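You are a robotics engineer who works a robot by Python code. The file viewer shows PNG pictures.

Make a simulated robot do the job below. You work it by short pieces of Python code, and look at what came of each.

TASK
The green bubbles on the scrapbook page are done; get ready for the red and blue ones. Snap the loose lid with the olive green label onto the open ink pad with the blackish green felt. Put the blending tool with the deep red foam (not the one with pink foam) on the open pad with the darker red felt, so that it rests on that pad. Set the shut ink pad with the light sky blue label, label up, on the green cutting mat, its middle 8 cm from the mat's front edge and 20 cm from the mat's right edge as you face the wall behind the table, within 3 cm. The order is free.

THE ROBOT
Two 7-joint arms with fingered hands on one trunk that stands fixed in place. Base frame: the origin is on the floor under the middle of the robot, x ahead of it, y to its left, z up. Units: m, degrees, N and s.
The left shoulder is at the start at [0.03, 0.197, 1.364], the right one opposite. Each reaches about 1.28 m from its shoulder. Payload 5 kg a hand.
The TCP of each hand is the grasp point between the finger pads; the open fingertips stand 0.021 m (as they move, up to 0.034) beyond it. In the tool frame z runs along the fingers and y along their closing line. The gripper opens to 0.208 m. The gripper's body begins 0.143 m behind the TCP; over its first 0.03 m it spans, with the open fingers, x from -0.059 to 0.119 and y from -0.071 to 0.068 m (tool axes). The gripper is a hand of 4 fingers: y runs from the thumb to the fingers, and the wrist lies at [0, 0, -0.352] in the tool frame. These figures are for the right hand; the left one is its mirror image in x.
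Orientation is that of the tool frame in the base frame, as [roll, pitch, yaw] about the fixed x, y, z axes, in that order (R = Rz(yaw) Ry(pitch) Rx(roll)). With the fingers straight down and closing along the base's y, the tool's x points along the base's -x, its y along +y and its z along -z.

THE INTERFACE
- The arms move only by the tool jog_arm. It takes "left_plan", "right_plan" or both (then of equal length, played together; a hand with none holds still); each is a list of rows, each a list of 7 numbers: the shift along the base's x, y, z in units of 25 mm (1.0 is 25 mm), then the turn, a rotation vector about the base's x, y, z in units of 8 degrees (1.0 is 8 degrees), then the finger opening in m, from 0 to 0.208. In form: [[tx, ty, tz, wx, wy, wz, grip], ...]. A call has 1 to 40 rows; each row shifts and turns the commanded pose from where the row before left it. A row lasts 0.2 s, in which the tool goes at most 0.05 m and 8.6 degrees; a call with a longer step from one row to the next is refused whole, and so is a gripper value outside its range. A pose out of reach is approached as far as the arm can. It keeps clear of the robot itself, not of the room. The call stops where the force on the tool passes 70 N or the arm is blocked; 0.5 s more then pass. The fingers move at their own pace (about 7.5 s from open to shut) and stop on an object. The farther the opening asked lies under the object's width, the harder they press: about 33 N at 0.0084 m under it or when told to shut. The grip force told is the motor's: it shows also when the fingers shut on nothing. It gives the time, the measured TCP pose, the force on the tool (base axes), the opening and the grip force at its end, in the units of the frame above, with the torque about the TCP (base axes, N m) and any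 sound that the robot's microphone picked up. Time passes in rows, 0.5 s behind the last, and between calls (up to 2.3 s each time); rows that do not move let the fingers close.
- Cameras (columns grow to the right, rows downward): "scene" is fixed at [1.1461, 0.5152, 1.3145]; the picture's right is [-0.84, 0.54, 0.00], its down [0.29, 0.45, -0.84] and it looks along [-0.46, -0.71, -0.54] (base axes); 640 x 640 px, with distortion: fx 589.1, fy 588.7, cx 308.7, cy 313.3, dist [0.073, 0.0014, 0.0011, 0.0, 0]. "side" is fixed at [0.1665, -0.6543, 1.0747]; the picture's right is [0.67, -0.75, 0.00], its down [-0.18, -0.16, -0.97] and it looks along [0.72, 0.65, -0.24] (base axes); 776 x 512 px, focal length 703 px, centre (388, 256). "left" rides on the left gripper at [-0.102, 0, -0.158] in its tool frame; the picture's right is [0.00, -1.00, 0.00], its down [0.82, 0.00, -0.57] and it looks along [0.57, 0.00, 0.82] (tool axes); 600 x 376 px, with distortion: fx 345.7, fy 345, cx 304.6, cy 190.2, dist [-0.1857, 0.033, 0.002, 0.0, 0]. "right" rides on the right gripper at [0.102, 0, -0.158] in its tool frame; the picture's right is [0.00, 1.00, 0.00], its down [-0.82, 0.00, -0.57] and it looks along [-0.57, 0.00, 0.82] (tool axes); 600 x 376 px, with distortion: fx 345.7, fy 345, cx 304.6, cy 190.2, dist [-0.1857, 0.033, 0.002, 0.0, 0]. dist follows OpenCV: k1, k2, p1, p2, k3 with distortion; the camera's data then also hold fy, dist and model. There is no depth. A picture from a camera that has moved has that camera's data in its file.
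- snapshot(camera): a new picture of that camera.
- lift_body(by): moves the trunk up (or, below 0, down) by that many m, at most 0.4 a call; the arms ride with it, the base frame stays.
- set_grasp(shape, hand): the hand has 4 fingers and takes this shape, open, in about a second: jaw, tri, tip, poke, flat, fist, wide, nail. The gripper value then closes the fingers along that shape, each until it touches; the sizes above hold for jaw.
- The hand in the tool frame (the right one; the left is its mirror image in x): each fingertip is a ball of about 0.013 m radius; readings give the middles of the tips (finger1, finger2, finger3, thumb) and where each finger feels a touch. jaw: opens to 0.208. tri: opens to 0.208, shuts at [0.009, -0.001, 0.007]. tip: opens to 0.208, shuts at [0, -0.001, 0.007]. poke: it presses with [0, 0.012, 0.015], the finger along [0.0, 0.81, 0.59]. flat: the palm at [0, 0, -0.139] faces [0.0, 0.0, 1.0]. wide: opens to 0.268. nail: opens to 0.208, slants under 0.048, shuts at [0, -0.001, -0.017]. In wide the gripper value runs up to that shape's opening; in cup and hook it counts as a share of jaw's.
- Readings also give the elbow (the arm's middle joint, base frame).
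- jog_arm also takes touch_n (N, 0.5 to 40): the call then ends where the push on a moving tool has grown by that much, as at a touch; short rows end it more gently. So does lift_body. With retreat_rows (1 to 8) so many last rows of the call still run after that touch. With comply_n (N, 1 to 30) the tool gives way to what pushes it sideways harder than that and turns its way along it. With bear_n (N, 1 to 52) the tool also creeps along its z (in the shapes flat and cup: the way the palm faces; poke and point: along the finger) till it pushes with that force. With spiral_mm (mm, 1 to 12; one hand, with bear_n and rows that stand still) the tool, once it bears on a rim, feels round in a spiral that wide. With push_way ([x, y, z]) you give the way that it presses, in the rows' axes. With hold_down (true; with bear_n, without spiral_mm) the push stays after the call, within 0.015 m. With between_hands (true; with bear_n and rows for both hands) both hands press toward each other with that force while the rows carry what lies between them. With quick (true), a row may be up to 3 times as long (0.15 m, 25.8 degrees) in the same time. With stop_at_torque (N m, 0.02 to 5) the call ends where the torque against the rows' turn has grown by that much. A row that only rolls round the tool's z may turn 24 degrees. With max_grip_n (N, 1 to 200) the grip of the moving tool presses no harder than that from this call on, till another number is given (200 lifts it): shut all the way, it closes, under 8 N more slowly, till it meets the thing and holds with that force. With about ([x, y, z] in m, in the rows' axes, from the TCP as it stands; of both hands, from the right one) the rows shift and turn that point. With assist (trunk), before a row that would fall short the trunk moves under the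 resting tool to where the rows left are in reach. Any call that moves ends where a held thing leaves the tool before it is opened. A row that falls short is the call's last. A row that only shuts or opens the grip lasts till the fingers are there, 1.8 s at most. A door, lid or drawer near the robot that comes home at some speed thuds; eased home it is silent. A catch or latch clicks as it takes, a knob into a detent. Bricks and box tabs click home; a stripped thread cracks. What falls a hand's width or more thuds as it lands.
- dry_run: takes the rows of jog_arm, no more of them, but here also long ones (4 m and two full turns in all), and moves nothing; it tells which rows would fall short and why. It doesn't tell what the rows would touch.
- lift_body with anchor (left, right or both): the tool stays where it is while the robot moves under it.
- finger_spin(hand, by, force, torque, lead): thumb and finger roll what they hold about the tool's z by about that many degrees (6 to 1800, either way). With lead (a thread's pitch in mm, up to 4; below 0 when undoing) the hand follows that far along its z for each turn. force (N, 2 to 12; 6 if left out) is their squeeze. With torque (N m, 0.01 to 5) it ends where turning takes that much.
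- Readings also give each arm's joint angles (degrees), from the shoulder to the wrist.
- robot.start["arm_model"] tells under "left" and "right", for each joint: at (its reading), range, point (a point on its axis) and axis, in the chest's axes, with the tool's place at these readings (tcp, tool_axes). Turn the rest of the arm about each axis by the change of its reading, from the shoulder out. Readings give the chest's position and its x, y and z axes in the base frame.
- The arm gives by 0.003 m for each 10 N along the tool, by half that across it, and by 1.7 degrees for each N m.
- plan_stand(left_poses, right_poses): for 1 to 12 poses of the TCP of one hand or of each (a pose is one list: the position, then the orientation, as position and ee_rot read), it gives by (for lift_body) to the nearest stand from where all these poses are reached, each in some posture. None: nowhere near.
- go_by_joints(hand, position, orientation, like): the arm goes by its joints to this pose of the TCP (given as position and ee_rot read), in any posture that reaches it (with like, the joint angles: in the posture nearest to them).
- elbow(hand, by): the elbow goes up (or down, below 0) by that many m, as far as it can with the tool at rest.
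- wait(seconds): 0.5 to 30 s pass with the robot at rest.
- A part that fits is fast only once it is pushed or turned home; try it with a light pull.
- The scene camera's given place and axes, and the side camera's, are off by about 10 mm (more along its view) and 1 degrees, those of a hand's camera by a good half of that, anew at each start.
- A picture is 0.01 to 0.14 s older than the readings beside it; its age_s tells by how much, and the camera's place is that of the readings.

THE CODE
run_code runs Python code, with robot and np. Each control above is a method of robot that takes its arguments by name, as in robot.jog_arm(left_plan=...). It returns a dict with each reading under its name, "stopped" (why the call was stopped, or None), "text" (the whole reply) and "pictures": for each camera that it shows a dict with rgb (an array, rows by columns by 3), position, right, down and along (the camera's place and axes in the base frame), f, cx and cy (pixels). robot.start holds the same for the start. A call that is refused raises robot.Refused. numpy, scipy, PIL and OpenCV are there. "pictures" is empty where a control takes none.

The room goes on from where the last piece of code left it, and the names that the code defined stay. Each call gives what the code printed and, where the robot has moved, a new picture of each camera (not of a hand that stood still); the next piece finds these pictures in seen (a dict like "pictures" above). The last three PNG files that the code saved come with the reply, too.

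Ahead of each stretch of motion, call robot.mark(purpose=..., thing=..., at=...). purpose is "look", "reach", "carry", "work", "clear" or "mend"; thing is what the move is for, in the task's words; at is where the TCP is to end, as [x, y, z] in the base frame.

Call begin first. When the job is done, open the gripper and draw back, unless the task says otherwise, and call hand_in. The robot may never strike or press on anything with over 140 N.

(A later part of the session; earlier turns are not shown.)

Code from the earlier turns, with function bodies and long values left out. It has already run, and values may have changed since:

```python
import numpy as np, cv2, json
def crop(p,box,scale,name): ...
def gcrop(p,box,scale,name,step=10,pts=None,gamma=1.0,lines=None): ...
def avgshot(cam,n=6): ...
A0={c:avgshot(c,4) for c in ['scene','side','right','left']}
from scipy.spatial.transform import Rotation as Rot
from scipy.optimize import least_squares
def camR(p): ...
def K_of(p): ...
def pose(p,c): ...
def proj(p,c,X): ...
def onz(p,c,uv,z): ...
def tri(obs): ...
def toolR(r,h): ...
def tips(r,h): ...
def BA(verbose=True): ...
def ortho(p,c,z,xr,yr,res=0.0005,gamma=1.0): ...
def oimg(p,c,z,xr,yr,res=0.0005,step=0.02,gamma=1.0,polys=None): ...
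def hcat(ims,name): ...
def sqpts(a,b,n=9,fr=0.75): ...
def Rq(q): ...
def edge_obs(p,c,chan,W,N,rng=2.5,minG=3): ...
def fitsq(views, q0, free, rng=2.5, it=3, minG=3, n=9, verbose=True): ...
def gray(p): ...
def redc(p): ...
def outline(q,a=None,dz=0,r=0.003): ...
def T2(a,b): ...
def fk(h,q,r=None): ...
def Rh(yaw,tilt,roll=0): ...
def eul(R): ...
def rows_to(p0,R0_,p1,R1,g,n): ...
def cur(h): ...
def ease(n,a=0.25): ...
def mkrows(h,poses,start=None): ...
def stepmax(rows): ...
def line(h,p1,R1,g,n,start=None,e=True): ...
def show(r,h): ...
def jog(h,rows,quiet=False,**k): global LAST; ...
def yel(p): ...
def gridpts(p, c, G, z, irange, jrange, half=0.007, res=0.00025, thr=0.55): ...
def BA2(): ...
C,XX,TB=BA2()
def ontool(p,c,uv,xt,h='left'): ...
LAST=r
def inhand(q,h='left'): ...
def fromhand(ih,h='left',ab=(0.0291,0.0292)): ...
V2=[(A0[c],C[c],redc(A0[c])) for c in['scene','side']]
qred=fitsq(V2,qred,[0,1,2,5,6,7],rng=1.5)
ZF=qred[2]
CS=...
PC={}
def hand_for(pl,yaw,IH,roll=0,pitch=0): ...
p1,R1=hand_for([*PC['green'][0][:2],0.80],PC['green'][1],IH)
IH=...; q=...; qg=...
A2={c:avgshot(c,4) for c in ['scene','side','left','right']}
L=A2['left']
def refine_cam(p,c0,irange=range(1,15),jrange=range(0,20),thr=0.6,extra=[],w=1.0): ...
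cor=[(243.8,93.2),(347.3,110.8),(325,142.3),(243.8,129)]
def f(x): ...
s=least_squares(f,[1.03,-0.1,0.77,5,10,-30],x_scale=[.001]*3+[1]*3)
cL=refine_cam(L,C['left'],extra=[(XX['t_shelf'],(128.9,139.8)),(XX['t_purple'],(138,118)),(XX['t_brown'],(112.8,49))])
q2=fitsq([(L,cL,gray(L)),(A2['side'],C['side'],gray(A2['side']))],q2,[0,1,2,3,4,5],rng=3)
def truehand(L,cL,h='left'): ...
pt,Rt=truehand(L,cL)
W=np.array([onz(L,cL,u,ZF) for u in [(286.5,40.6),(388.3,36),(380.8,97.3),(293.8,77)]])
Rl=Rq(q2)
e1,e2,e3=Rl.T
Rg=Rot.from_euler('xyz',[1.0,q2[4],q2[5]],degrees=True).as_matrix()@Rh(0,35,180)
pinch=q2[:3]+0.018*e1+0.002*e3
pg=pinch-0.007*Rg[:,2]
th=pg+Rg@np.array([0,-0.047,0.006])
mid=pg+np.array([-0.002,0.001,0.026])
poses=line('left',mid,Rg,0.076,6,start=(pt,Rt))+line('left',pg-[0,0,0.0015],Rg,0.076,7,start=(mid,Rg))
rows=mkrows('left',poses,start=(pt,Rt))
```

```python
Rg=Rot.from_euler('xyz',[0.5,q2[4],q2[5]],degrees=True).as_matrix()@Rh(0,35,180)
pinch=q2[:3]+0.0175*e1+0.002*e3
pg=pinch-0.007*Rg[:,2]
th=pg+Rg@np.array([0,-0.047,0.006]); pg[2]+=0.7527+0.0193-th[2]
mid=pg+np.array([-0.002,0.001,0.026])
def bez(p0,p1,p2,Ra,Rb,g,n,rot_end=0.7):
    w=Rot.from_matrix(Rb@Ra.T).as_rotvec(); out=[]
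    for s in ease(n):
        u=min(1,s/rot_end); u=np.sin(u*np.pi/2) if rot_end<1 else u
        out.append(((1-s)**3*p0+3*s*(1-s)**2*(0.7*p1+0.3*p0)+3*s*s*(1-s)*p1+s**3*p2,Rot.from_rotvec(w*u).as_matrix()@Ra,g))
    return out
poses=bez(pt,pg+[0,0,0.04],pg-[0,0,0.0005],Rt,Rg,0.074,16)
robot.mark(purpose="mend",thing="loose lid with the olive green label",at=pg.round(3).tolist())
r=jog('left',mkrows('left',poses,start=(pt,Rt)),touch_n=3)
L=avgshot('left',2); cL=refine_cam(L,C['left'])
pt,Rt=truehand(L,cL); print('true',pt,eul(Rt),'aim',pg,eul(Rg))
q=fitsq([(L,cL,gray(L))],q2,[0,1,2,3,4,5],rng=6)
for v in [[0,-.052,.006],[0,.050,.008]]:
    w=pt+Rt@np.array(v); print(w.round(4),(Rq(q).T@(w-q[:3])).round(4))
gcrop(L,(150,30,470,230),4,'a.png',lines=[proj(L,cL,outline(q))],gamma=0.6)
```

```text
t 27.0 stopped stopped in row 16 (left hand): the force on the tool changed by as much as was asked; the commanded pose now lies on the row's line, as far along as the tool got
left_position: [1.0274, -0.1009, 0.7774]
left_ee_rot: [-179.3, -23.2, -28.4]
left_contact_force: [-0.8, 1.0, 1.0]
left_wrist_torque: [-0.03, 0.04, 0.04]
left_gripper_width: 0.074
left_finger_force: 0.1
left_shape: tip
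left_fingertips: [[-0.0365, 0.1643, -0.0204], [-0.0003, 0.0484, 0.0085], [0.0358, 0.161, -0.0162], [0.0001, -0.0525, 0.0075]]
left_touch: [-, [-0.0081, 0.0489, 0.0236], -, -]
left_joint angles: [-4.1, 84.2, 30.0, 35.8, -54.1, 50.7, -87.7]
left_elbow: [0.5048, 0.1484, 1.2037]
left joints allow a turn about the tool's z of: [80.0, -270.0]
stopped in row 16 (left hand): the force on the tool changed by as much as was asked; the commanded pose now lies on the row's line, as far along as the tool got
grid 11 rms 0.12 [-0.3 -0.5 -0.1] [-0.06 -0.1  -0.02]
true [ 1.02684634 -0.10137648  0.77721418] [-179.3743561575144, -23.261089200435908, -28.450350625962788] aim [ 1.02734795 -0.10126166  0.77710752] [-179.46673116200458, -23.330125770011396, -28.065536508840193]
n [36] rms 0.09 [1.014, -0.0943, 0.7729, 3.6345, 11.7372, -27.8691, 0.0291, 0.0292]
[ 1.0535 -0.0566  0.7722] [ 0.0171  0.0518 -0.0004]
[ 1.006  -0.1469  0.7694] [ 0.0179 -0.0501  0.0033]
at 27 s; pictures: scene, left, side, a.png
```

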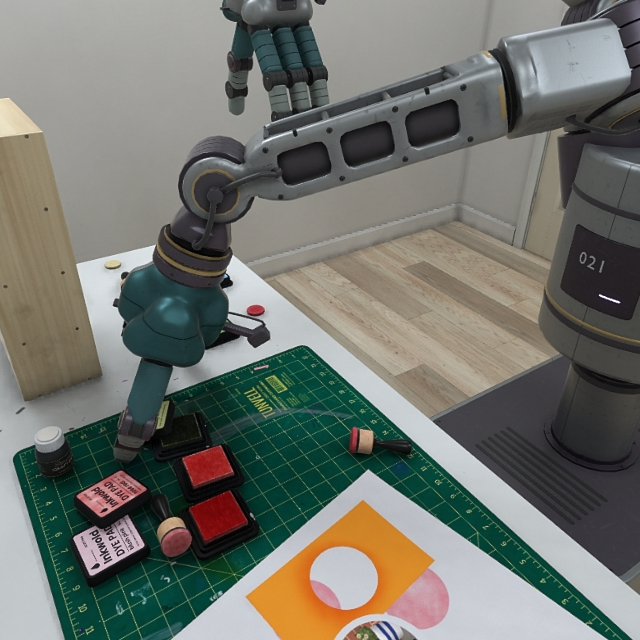

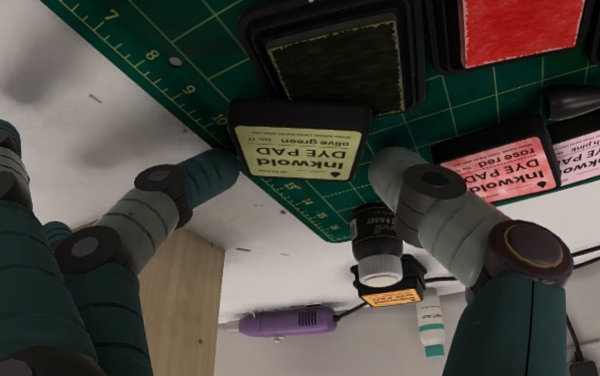

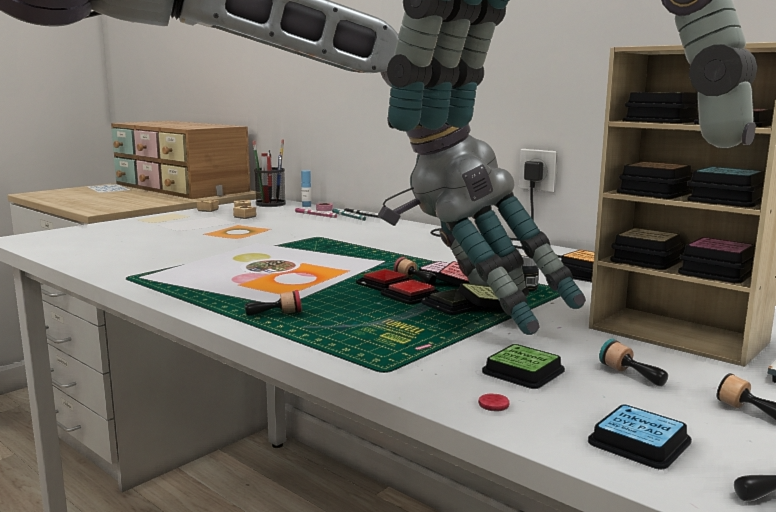

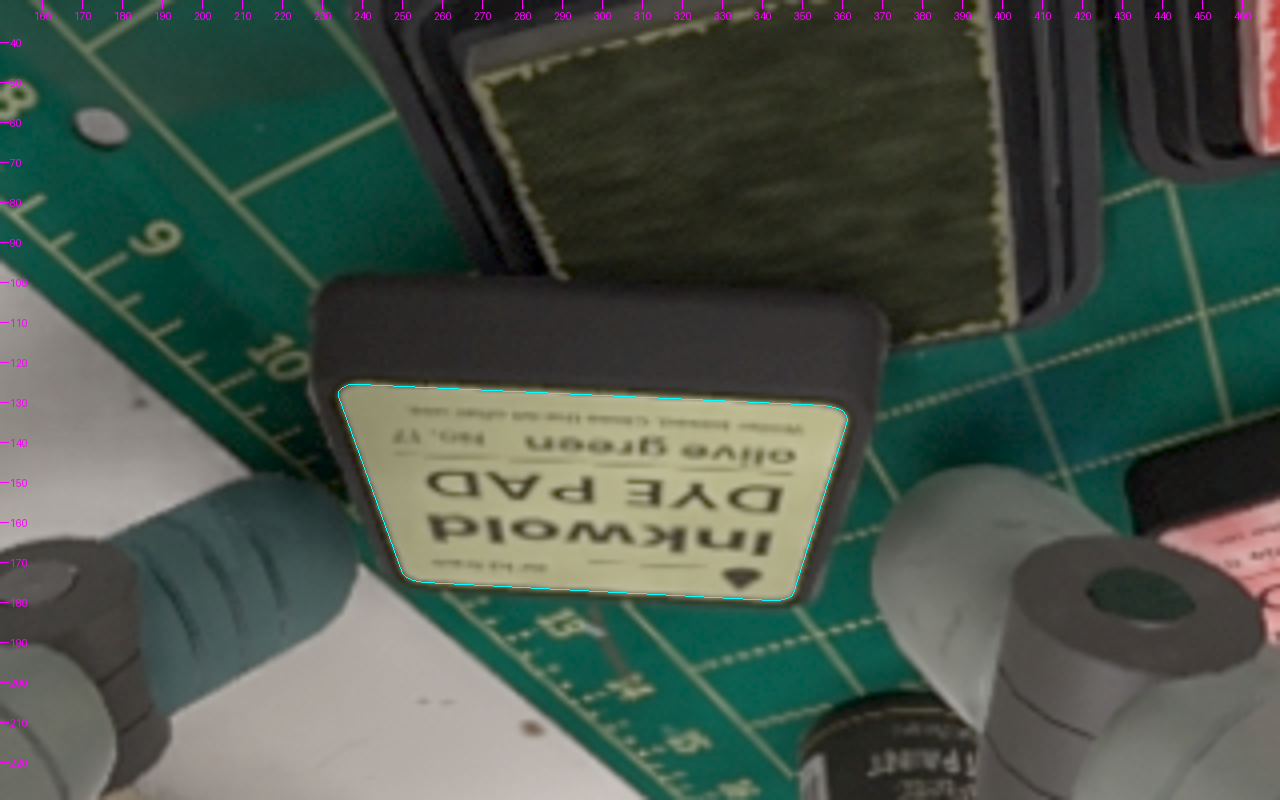

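```python
r=jog('left',[[0]*6+[0.05]]*2,max_grip_n=7)
L=avgshot('left',2); cL=refine_cam(L,C['left'])
pt,Rt=truehand(L,cL)
q=fitsq([(L,cL,gray(L))],q,[0,1,2,3,4,5],rng=6)
for v in [LAST['left_fingertips'][3],LAST['left_fingertips'][1],LAST['left_fingertips'][0]]:
    w=pt+Rt@np.array(v); print(w.round(4),(Rq(q).T@(w-q[:3])).round(4))
IH=(Rt.T@(q[:3]-pt),Rt.T@Rq(q)); print(IH[0],eul(IH[1]))
gcrop(L,(150,30,470,230),4,'a.png',lines=[proj(L,cL,outline(q))],gamma=0.6)
```

```text
t 28.4 stopped None
left_position: [1.0271, -0.0988, 0.7775]
left_ee_rot: [-179.1, -23.0, -28.5]
left_contact_force: [0.0, 0.6, 1.2]
left_mean force: [-0.16, 0.01, 0.79]
left_wrist_torque: [-0.11, 0.09, 0.01]
left_gripper_width: 0.0626
left_finger_force: 6.4
left_shape: tip
left_fingertips: [[-0.0362, 0.1366, -0.0013], [0.0006, 0.0424, 0.008], [0.0365, 0.1377, 0.0002], [0.0, -0.0462, 0.0066]]
left_touch: [[-0.0407, 0.1382, 0.0105], [-0.0026, 0.0321, 0.0096], -, [-0.0008, -0.0338, 0.0081]]
left_joint angles: [-4.1, 84.2, 29.9, 35.7, -54.1, 50.7, -87.8]
left_elbow: [0.5048, 0.1484, 1.2037]
left joints allow a turn about the tool's z of: [80.0, -270.0]
grid 12 rms 0.13 [ 0.4 -0.7  1.7] [ 0.02 -0.    0.01]
n [36] rms 0.11 [1.0153, -0.0913, 0.7729, 3.7486, 11.8672, -27.398, 0.0291, 0.0292]
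[ 1.0523 -0.0593  0.7706] [ 0.0182  0.0454 -0.0015]
[ 1.0115 -0.138   0.7683] [ 0.0186 -0.0432  0.002 ]
[ 0.934  -0.2032  0.7611] [-0.0178 -0.1375 -0.0068]
[-0.01495772 -0.00061126 -0.00296753] [-176.8223889726862, -34.85700742243919, -0.6949399572363604]
at 28 s; pictures: scene, left, side, a.png
```

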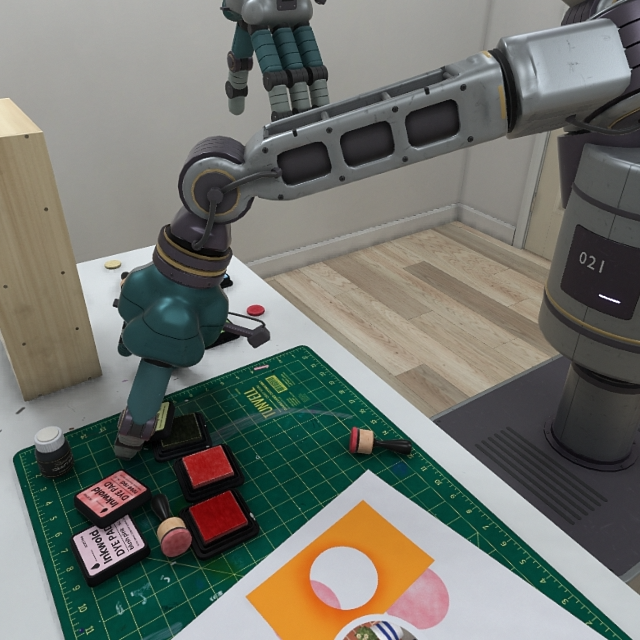

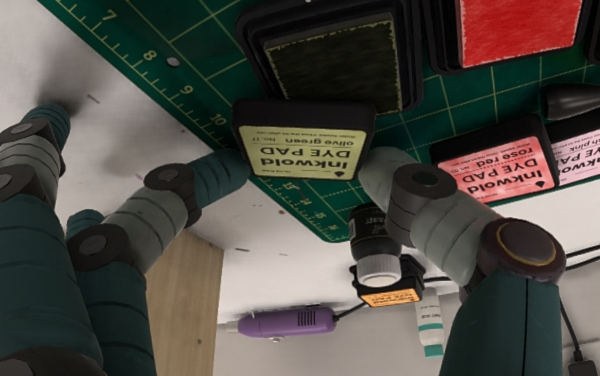

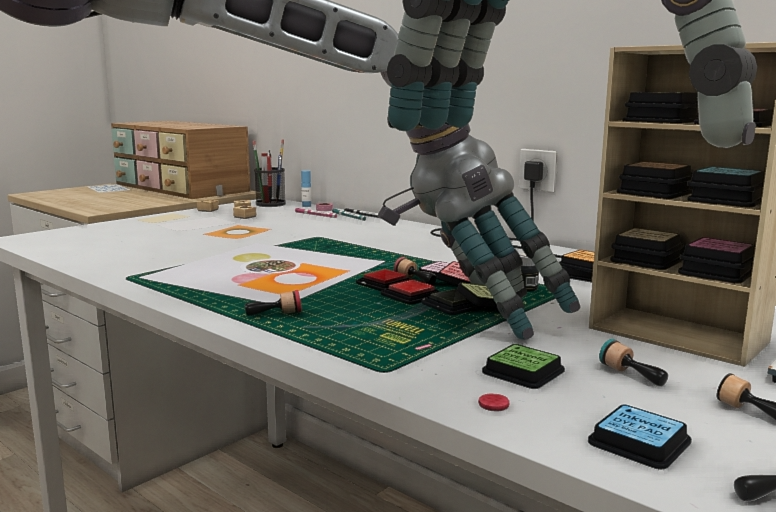

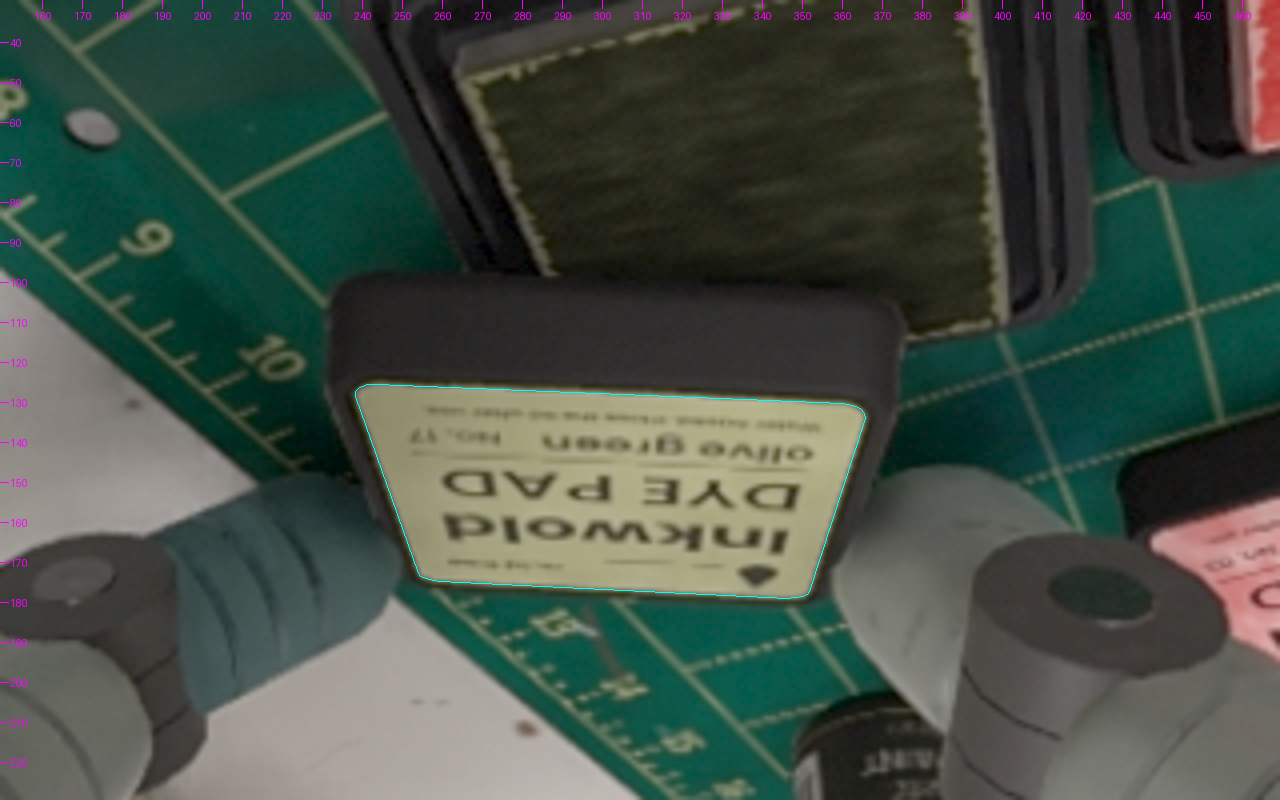

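```python
GP=np.array([0.9828,-0.0554]); GY=-11.7; ZF=0.7676
p1,R1=hand_for([*GP,0.790],GY,IH)
n=14; poses=[]; w=Rot.from_matrix(R1@Rt.T).as_rotvec()
a=pt+[0,0,0.028]; b=p1+np.array([0.012,-0.012,0.008])
for s in ease(n):
    u=np.clip((s-0.08)/0.87,0,1); u=u*u*(3-2*u)
    poses.append(((1-s)**3*pt+3*s*(1-s)**2*a+3*s*s*(1-s)*b+s**3*p1,Rot.from_rotvec(w*u).as_matrix()@Rt,0.05))
print([outline(np.r_[p+R@IH[0],eul(R@IH[1]),0,0],0.0325,-0.0125)[[2,7,12,17],2].round(3).tolist() for p,R,g in poses])
robot.mark(purpose="carry",thing="loose lid with the olive green label",at=(p1-[0,0,0.019]).round(3).tolist())
r=jog('left',mkrows('left',poses,start=(pt,Rt)))
def look_lid(IH,rng=6):
    global L,cL,pt,Rt,q
    L=avgshot('left',3); cL=refine_cam(L,C['left'])
    pt,Rt=truehand(L,cL)
    q=fitsq([(L,cL,gray(L))],np.r_[pt+Rt@IH[0],eul(Rt@IH[1]),0.0291,0.0292],[0,1,2,3,4,5],rng=rng)
    IH=(Rt.T@(q[:3]-pt),Rt.T@Rq(q)); print('in hand',IH[0].round(4),np.round(eul(IH[1]),2)); return IH
IH=look_lid(IH)
qg=np.r_[GP,ZF,0,0,GY,0.0246,0.0246]
gcrop(L,(180,0,430,200),5,'a.png',lines=[proj(L,cL,outline(q)),proj(L,cL,outline(qg,r=0.0005)),proj(L,cL,outline(qg,0.0365,-0.0125,r=0.008))],gamma=0.5)
```

```text
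[[0.758, 0.771, 0.767, 0.754], [0.762, 0.775, 0.771, 0.758], [0.767, 0.78, 0.776, 0.763], [0.772, 0.784, 0.78, 0.768], [0.776, 0.786, 0.783, 0.772], [0.779, 0.787, 0.784, 0.775], [0.78, 0.787, 0.785, 0.778], [0.782, 0.786, 0.784, 0.78], [0.782, 0.785, 0.784, 0.781], [0.782, 0.783, 0.782, 0.781], [0.78, 0.781, 0.781, 0.78], [0.779, 0.779, 0.779, 0.779], [0.778, 0.778, 0.778, 0.778], [0.778, 0.778, 0.778, 0.778]]
t 31.6 stopped None
left_position: [0.9948, -0.0601, 0.7962]
left_ee_rot: [176.5, -34.6, -10.4]
left_contact_force: [0.2, 0.5, 0.1]
left_wrist_torque: [-0.01, 0.0, 0.0]
left_gripper_width: 0.0626
left_finger_force: 6.7
left_shape: tip
left_fingertips: [[-0.037, 0.1238, 0.0061], [0.0006, 0.0424, 0.008], [0.0375, 0.1256, 0.0055], [0.0, -0.0462, 0.0066]]
left_touch: [-, [-0.0014, 0.0332, 0.0096], -, [-0.0012, -0.0341, 0.007]]
left_joint angles: [-6.6, 66.7, 8.9, 71.4, -67.0, 21.5, -40.2]
left_elbow: [0.4837, 0.1946, 1.335]
left joints allow a turn about the tool's z of: [130.0, -310.0]
grid 17 rms 0.17 [ 0.1 -1.  -0.6] [ 0.01 -0.14 -0.08]
n [36] rms 0.10 [0.982, -0.0571, 0.7891, 0.0436, -0.0499, -11.874, 0.0291, 0.0292]
in hand [-0.0137 -0.0008 -0.0018] [-176.53  -34.57   -0.75]
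at 32 s; pictures: scene, left, side, a.png
```

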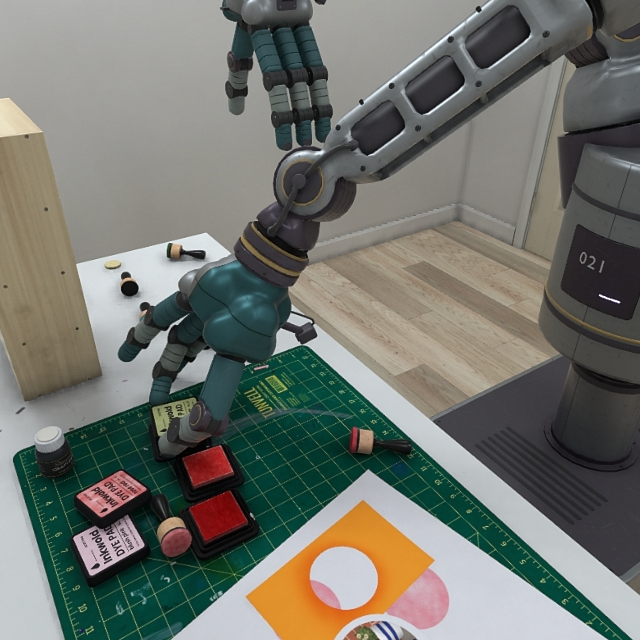

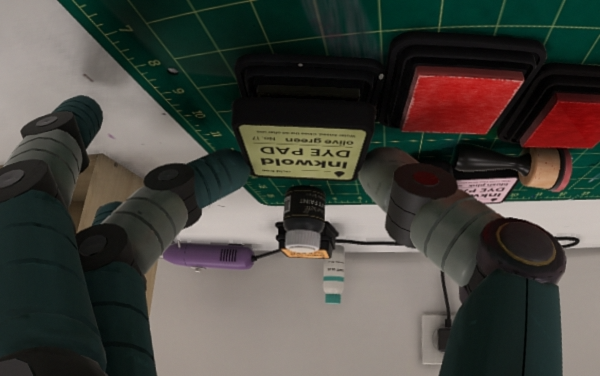

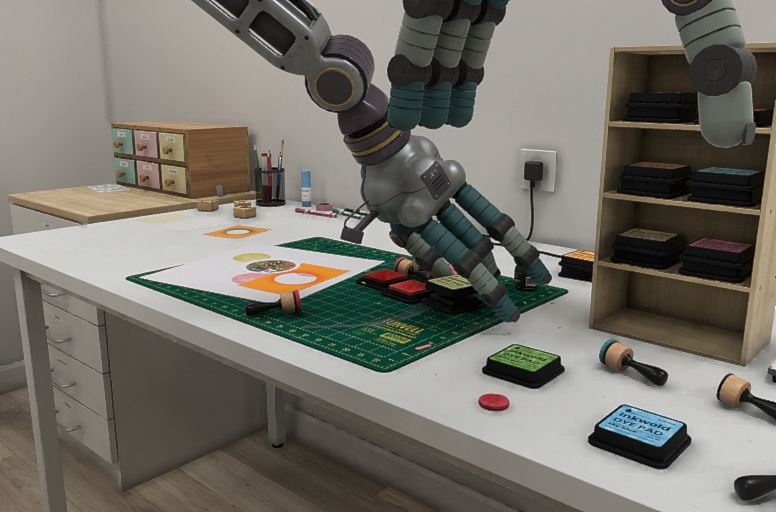

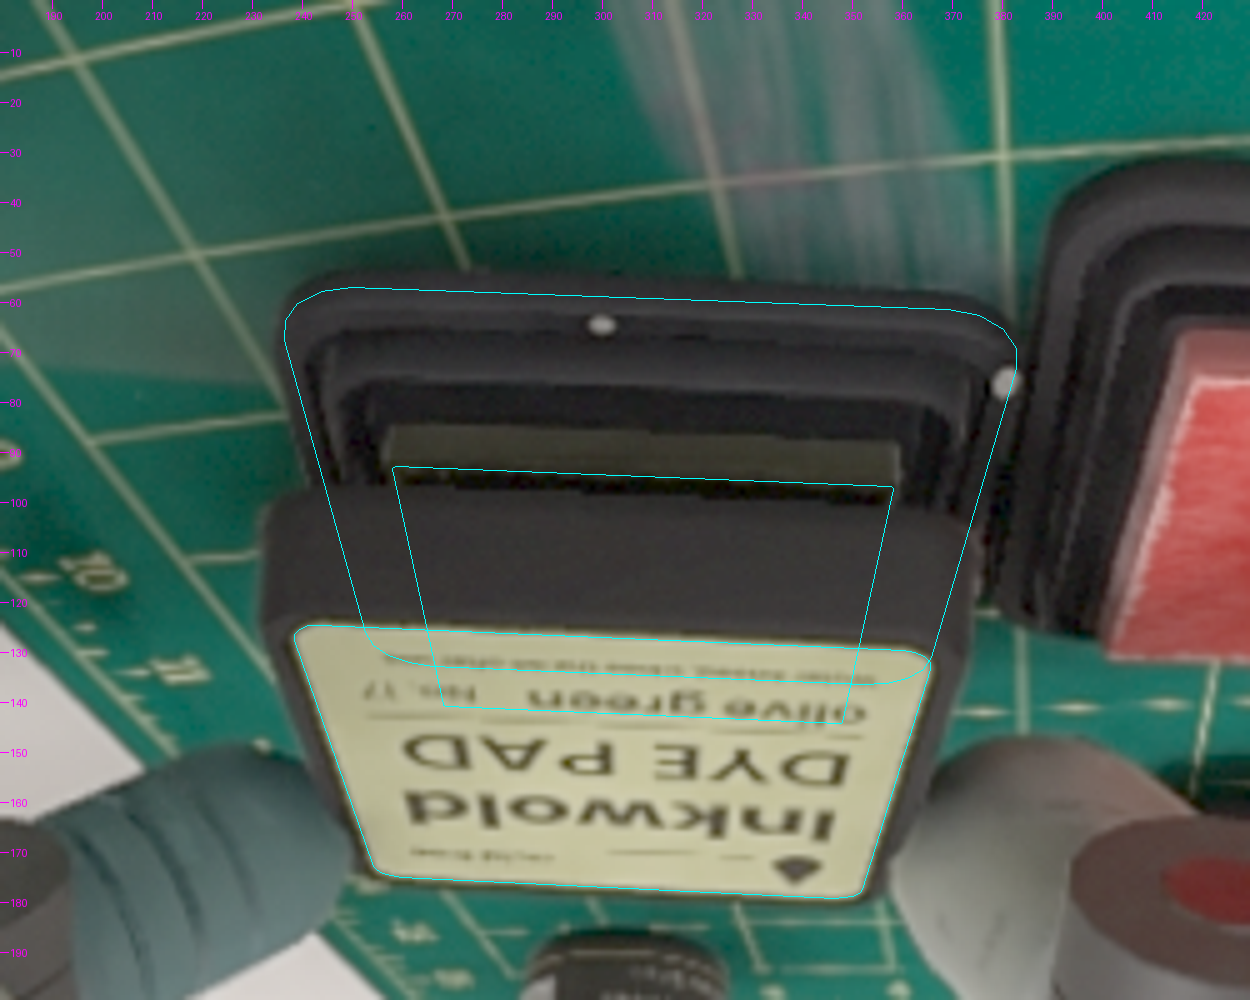

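```python
A3={c:avgshot(c,3) for c in ['scene','side']}
q3=fitsq([(L,cL,gray(L)),(A3['scene'],C['scene'],gray(A3['scene']),lambda P,N:(N[0]>0 and P[1]<0.015) or (N[1]<0 and P[0]>-0.02)),(A3['side'],C['side'],gray(A3['side']),lambda P,N:N[0]<0 or (N[1]<0 and P[0]<0))],q,[0,1,2,3,4,5],rng=2)
gcrop(A3['scene'],(130,385,230,475),11,'a.png',lines=[proj(A3['scene'],C['scene'],o) for o in[outline(q3),outline(qg,0.0365,-0.0125,r=0.008)]],gamma=0.6)
gcrop(A3['side'],(410,265,500,325),13,'b.png',lines=[proj(A3['side'],C['side'],o) for o in[outline(q3),outline(qg,0.0365,-0.0125,r=0.008)]],gamma=0.6)
for v in [LAST['left_fingertips'][3],LAST['left_fingertips'][1],LAST['left_fingertips'][0]]:
    w=pt+Rt@np.array(v); print(w.round(4),(Rq(q).T@(w-q3[:3])).round(4))
```

```text
n [36, 15, 13] rms 0.31 [0.9815, -0.0571, 0.7893, 0.1747, -0.0417, -11.8539, 0.0291, 0.0292]
[ 1.0074 -0.0163  0.7876] [ 0.0169  0.0452 -0.0017]
[ 0.9895 -0.103   0.7915] [ 0.0173 -0.0433  0.0022]
[ 0.9405 -0.1765  0.7759] [-0.0156 -0.1253 -0.0132]
at 32 s; pictures: a.png, b.png
```

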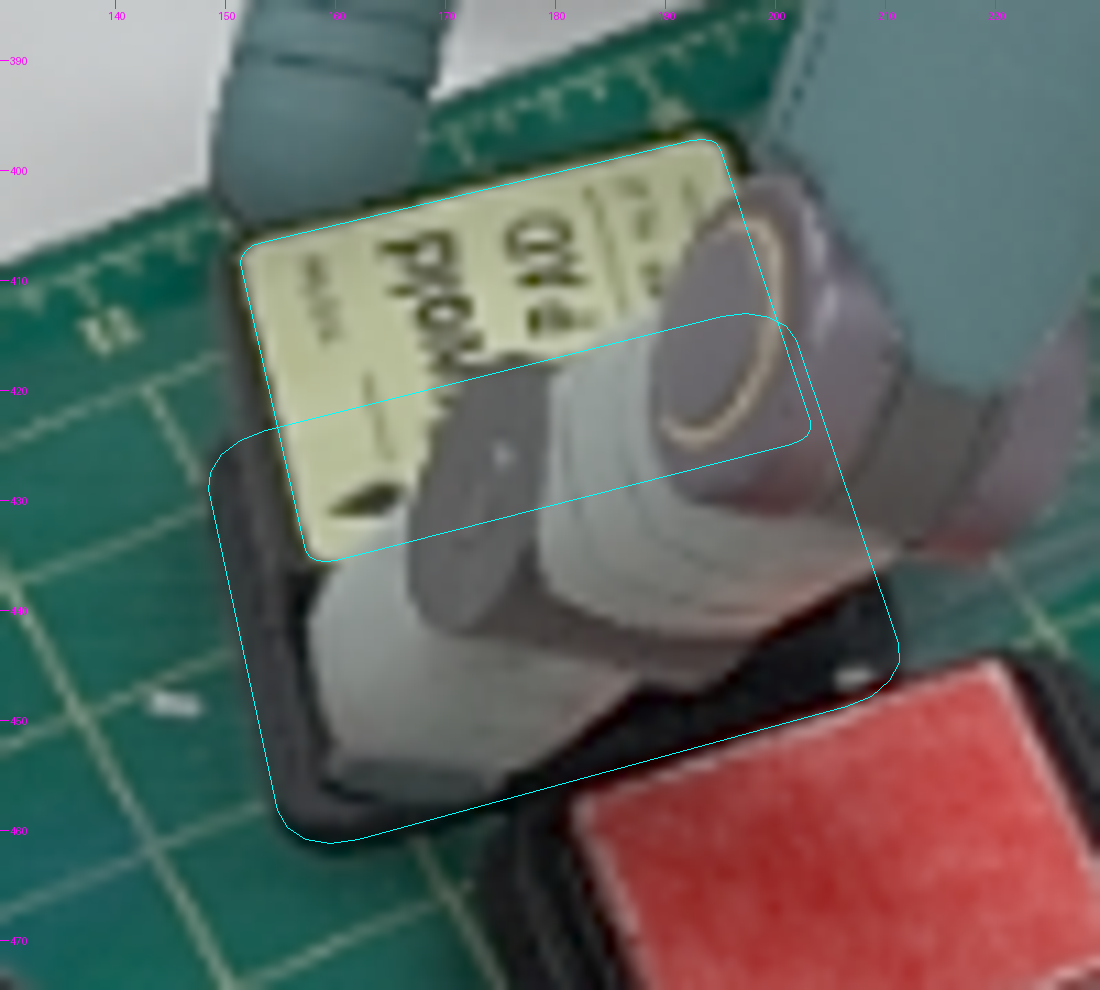

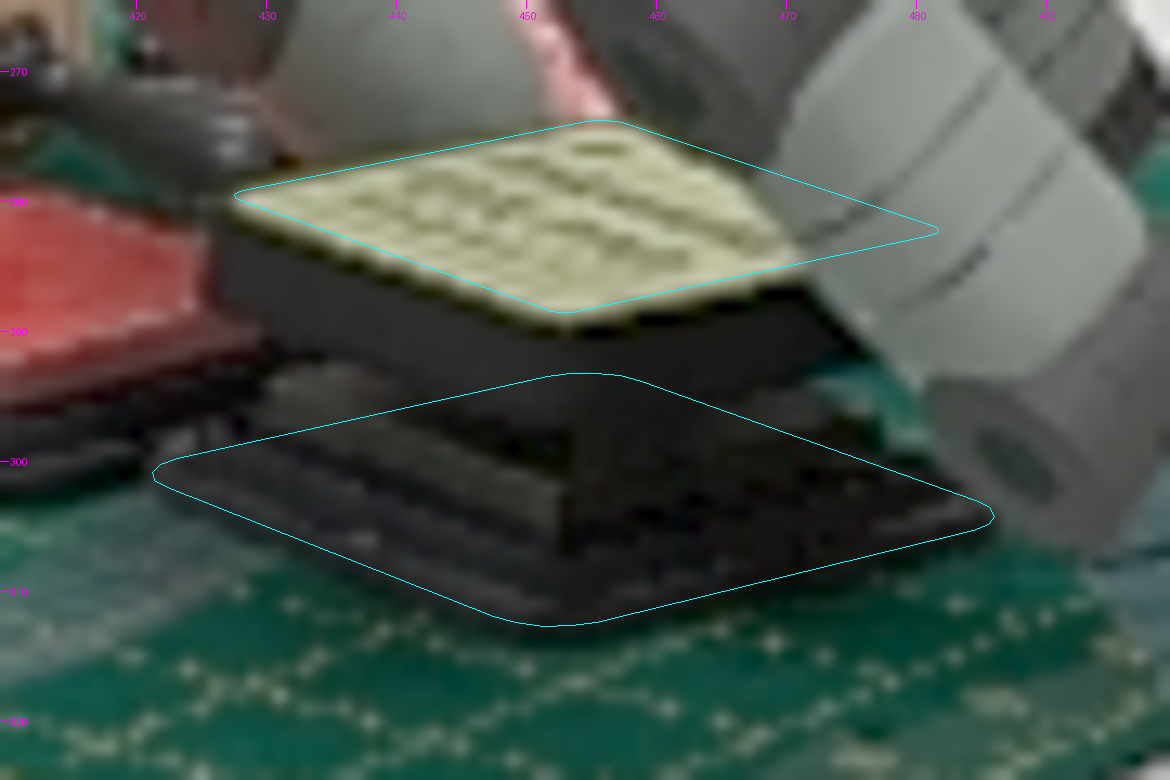

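```python
d=np.array([0.0011,0.0017,0])
rows=[list((d*f+[0,0,-dz])/0.025)+[0,0,0,0.05] for f,dz in [(0.4,.002),(0.4,.003),(0.2,.003),(0,.003),(0,.002),(0,.0015),(0,.0015),(0,.001),(0,.001),(0,.001)]]
r=jog('left',rows,touch_n=4)
IH=look_lid(IH)
def report():
    for nm,v in zip(['f1','f2','f3','th'],LAST.get('left_touch',[None]*4)):
        if v is not None and not isinstance(v,str): print(nm,'touch at',(pt+Rt@np.array(v)).round(4))
try: report()
except Exception as e: print(e,LAST.get('left_touch'))
gcrop(L,(180,20,450,220),5,'a.png',lines=[proj(L,cL,outline(q)),proj(L,cL,outline(qg,0.0365,-0.0125,r=0.008))],gamma=0.5)
```

```text
t 34.4 stopped stopped in row 10 (left hand): the force on the tool changed by as much as was asked; the commanded pose now lies on the row's line, as far along as the tool got
left_position: [0.9962, -0.0575, 0.7808]
left_ee_rot: [176.2, -34.8, -10.2]
left_contact_force: [1.9, -0.2, 0.6]
left_wrist_torque: [-0.03, 0.02, 0.03]
left_gripper_width: 0.0625
left_finger_force: 7.4
left_shape: tip
left_fingertips: [[-0.037, 0.1238, 0.0061], [0.0006, 0.0424, 0.008], [0.0375, 0.1256, 0.0055], [0.0, -0.0462, 0.0066]]
left_touch: [[-0.0443, 0.1244, 0.0158], [-0.0019, 0.0327, 0.0101], -, [-0.003, -0.0358, 0.0082]]
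left_joint angles: [-6.7, 67.8, 7.5, 71.2, -67.8, 19.6, -38.8]
left_elbow: [0.4841, 0.1906, 1.3272]
left joints allow a turn about the tool's z of: [130.0, -310.0]
stopped in row 10 (left hand): the force on the tool changed by as much as was asked; the commanded pose now lies on the row's line, as far along as the tool got
grid 22 rms 0.14 [-1.6 -0.3  0. ] [-0.02 -0.04 -0.07]
n [36] rms 0.11 [0.9831, -0.0548, 0.7737, -0.0585, -0.3109, -11.8559, 0.0291, 0.0292]
in hand [-0.0149 -0.002  -0.002 ] [-176.5   -34.54   -0.62]
f1 touch at [ 0.942  -0.1768  0.7494]
f2 touch at [ 0.9928 -0.0925  0.7732]
th touch at [ 1.0055 -0.0252  0.7703]
at 34 s; pictures: scene, left, side, a.png
```

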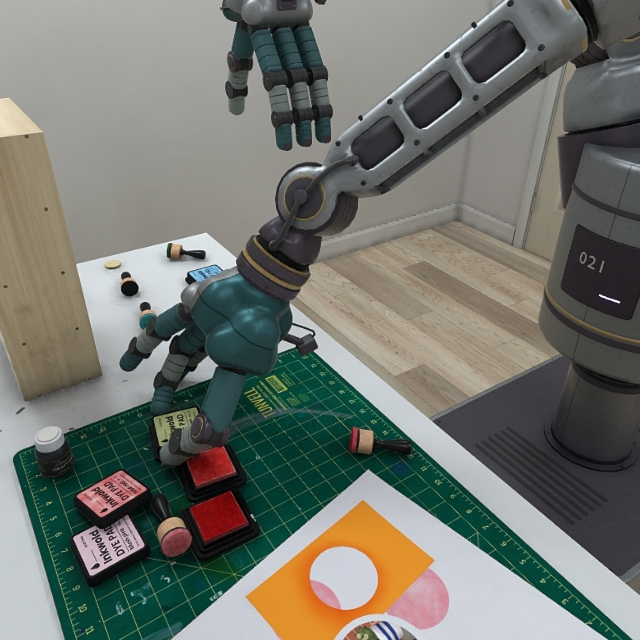

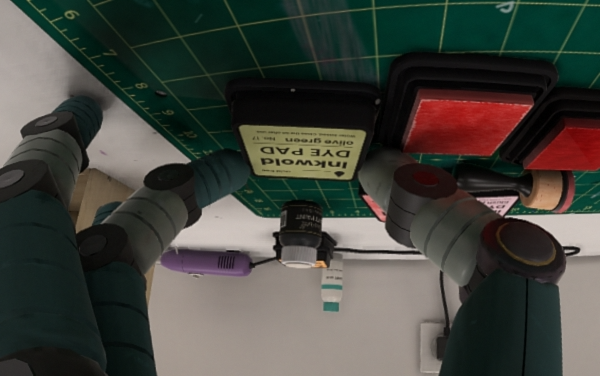

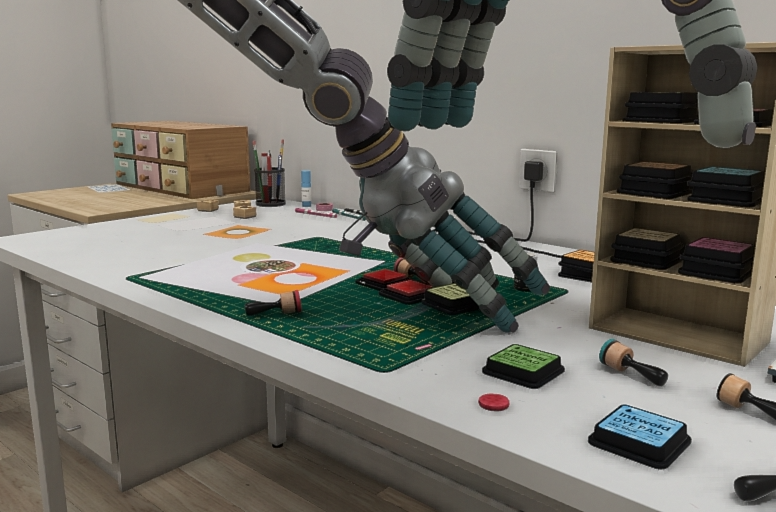

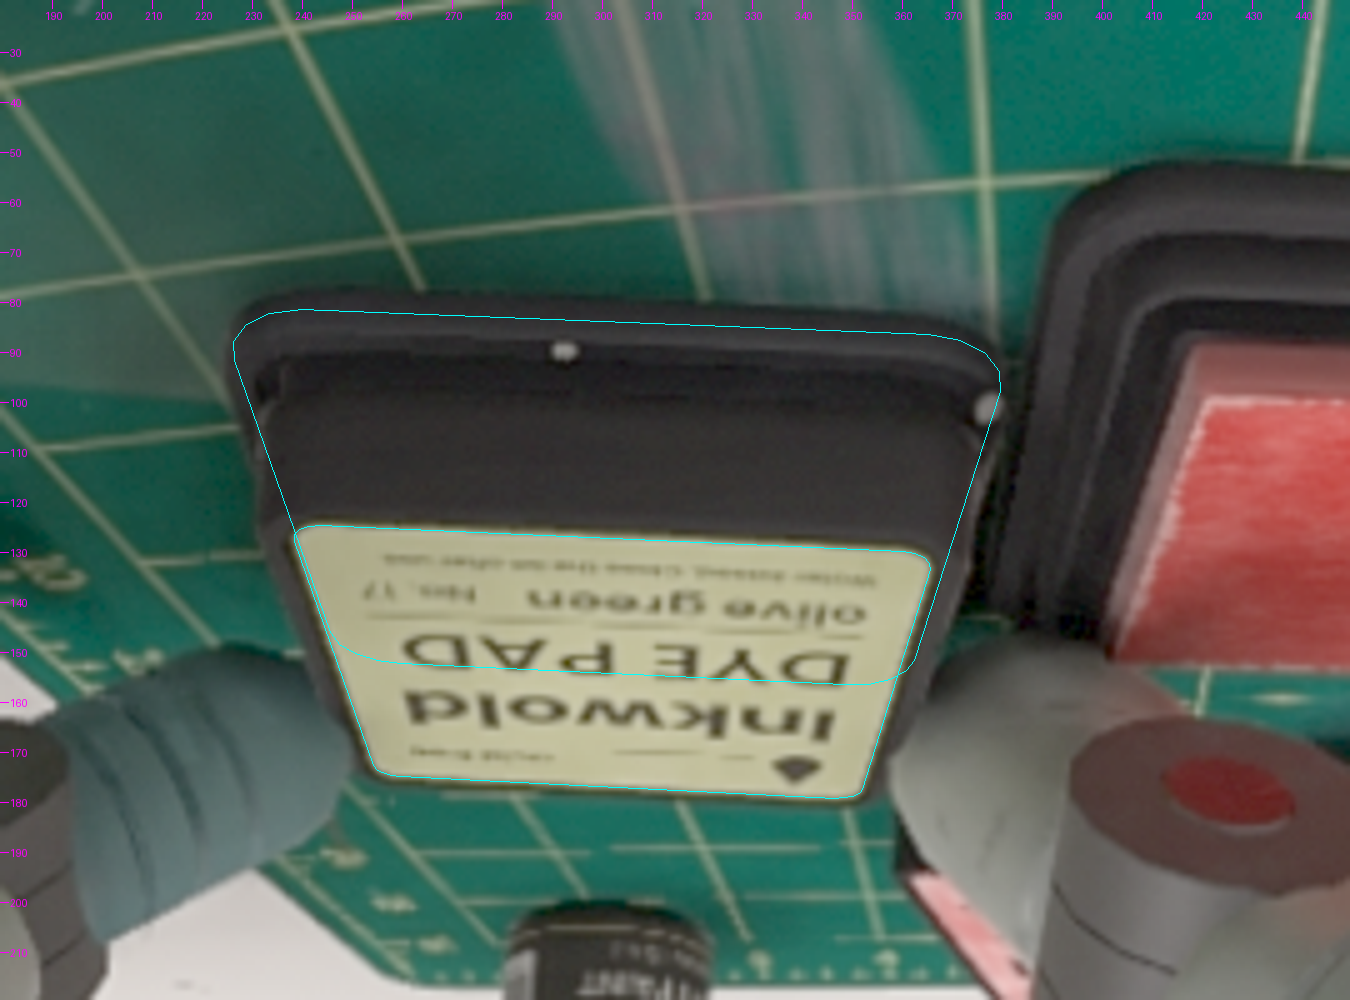

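```python
P_place,R_place=pt.copy(),Rt.copy()
Rp=Rh(GY,33,180)
nailmid=np.array([-0.0085,-0.003,0.0233])
pp=np.array([0.9828,-0.0552,0.7737+0.004])-Rp@nailmid
robot.mark(purpose="work",thing="loose lid with the olive green label",at=(pp-[0,0,0.007]).round(3).tolist())
up=pt+np.array([0.001,0,0.028])
poses=[(pt,Rt,0.068)]+line('left',up,Rt,0.068,4,start=(pt,Rt))+line('left',pp,Rp,0.008,11,start=(up,Rt))
poses[5]=(poses[5][0],poses[5][1],0.068)
r=jog('left',mkrows('left',poses,start=(pt,Rt)))
def look_free(rng=5):
    global L,cL,pt,Rt,q
    L=avgshot('left',3); cL=refine_cam(L,C['left'])
    pt,Rt=truehand(L,cL)
    q=fitsq([(L,cL,gray(L),lambda P,N:P[0]<0.0)],q,[0,1,2,3,5],rng=rng)
look_free(); print(pt,pp)
gcrop(L,(180,0,450,200),5,'a.png',lines=[proj(L,cL,outline(q)),proj(L,cL,outline(qg,0.0365,-0.0125,r=0.008))],gamma=0.5)
```

```text
t 38.5 stopped None
left_position: [0.9778, -0.0577, 0.8019]
left_ee_rot: [-179.7, -32.7, -11.6]
left_contact_force: [0.6, -0.2, 0.2]
left_wrist_torque: [0.03, 0.01, -0.01]
left_gripper_width: 0.0071
left_finger_force: 0.0
left_shape: tip
left_fingertips: [[-0.0373, 0.155, -0.0104], [0.0001, 0.0172, 0.0087], [0.0368, 0.1636, -0.0195], [-0.0005, -0.0196, 0.0061]]
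left_joint angles: [-9.7, 65.2, 6.0, 73.8, -67.4, 23.9, -37.4]
left_elbow: [0.4755, 0.1788, 1.356]
left joints allow a turn about the tool's z of: [140.0, -300.0]
grid 24 rms 0.16 [-0.4 -0.1 -0.7] [-0.04 -0.07 -0.16]
n [17] rms 0.10 [0.9833, -0.0555, 0.7712, -0.0114, -0.3109, -11.1756, 0.0291, 0.0292]
[ 0.97708393 -0.05826206  0.80224523] [ 0.9767458  -0.05700989  0.80187046]
at 39 s; pictures: scene, left, side, a.png
```

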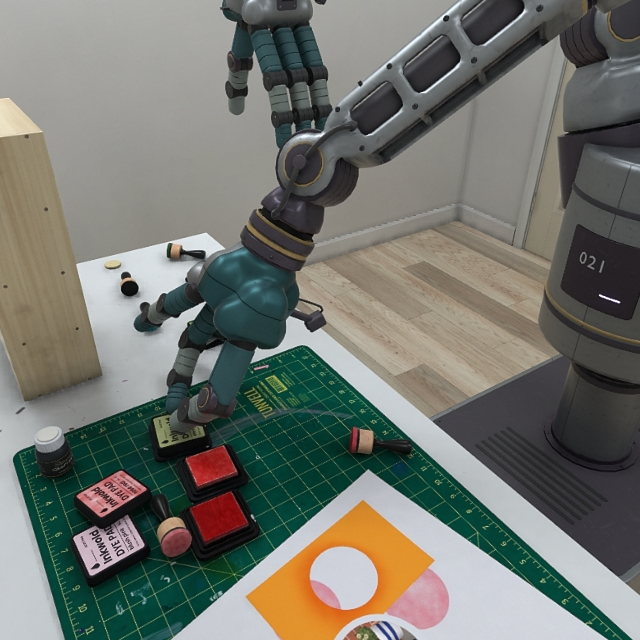

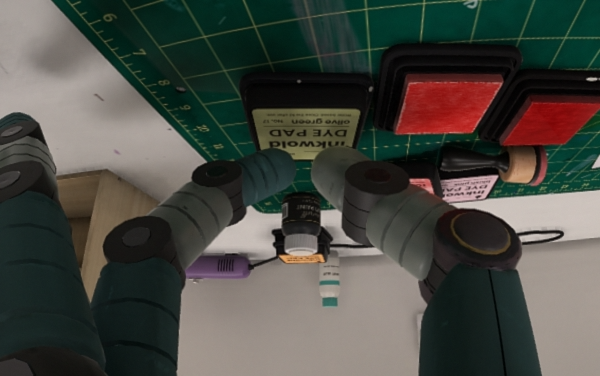

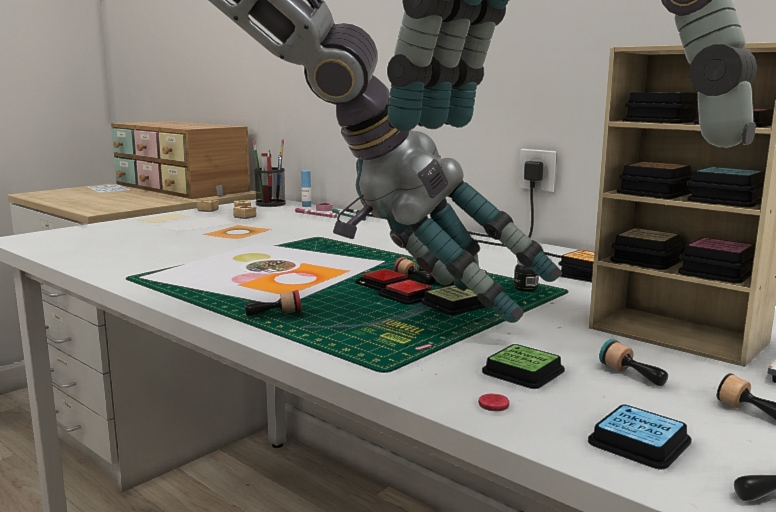

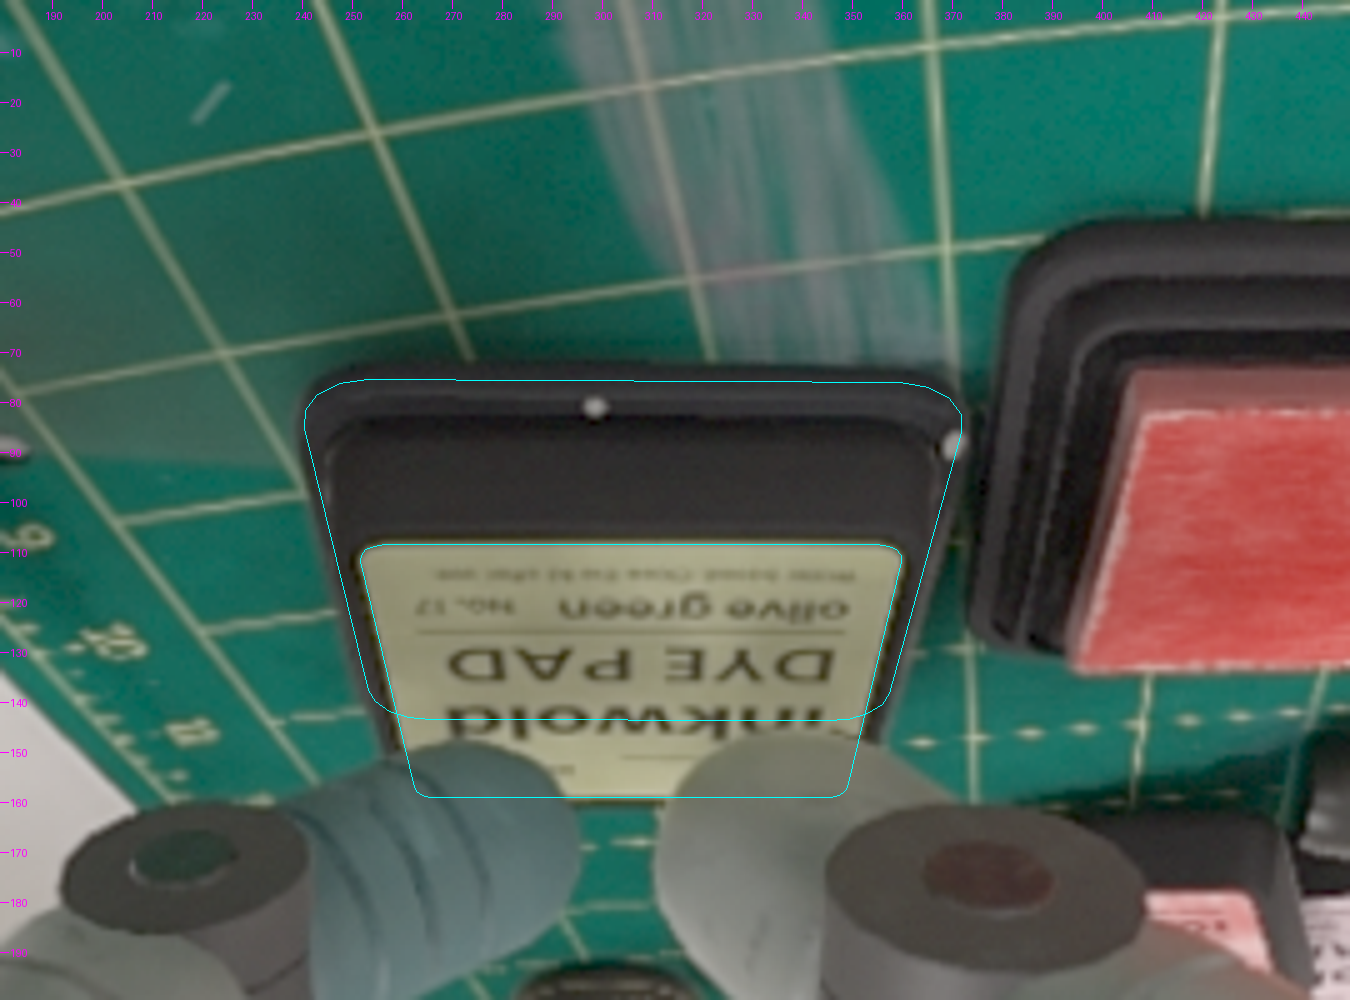

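```python
rows=[[0,0,-0.002/0.025,0,0,0,0.008]]*3+[[0,0,-0.0015/0.025,0,0,0,0.008]]*12
r=jog('left',rows,touch_n=22)
look_free(); print(pt)
try: report()
except Exception as e: print(e)
```

```text
t 41.8 stopped stopped in row 14 (left hand): the force on the tool changed by as much as was asked; the commanded pose now lies on the row's line, as far along as the tool got
left_position: [0.978, -0.0553, 0.7962]
left_ee_rot: [-179.1, -33.4, -11.9]
left_contact_force: [0.3, -0.6, 3.9]
left_wrist_torque: [0.1, -0.03, -0.05]
left_gripper_width: 0.0071
left_finger_force: 0.0
left_shape: tip
left_fingertips: [[-0.0367, 0.1631, -0.0201], [0.0001, 0.0172, 0.0087], [0.0368, 0.1636, -0.0195], [0.0001, -0.0202, 0.006]]
left_touch: [-, -, -, [-0.0084, -0.0226, 0.0232]]
left_joint angles: [-10.6, 65.7, 4.3, 73.8, -68.4, 22.7, -35.5]
left_elbow: [0.4735, 0.1683, 1.3521]
left joints allow a turn about the tool's z of: [140.0, -300.0]
heard: snap
stopped in row 14 (left hand): the force on the tool changed by as much as was asked; the commanded pose now lies on the row's line, as far along as the tool got
grid 25 rms 0.18 [-1.  -0.5 -0.5] [ 0.1  -0.07 -0.02]
n [17] rms 0.08 [0.9839, -0.0557, 0.7699, -0.2843, -0.3109, -11.4077, 0.0291, 0.0292]
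[ 0.97702322 -0.056337    0.79556726]
th touch at [ 0.9872 -0.035   0.7718]
at 42 s; pictures: scene, left, side
```

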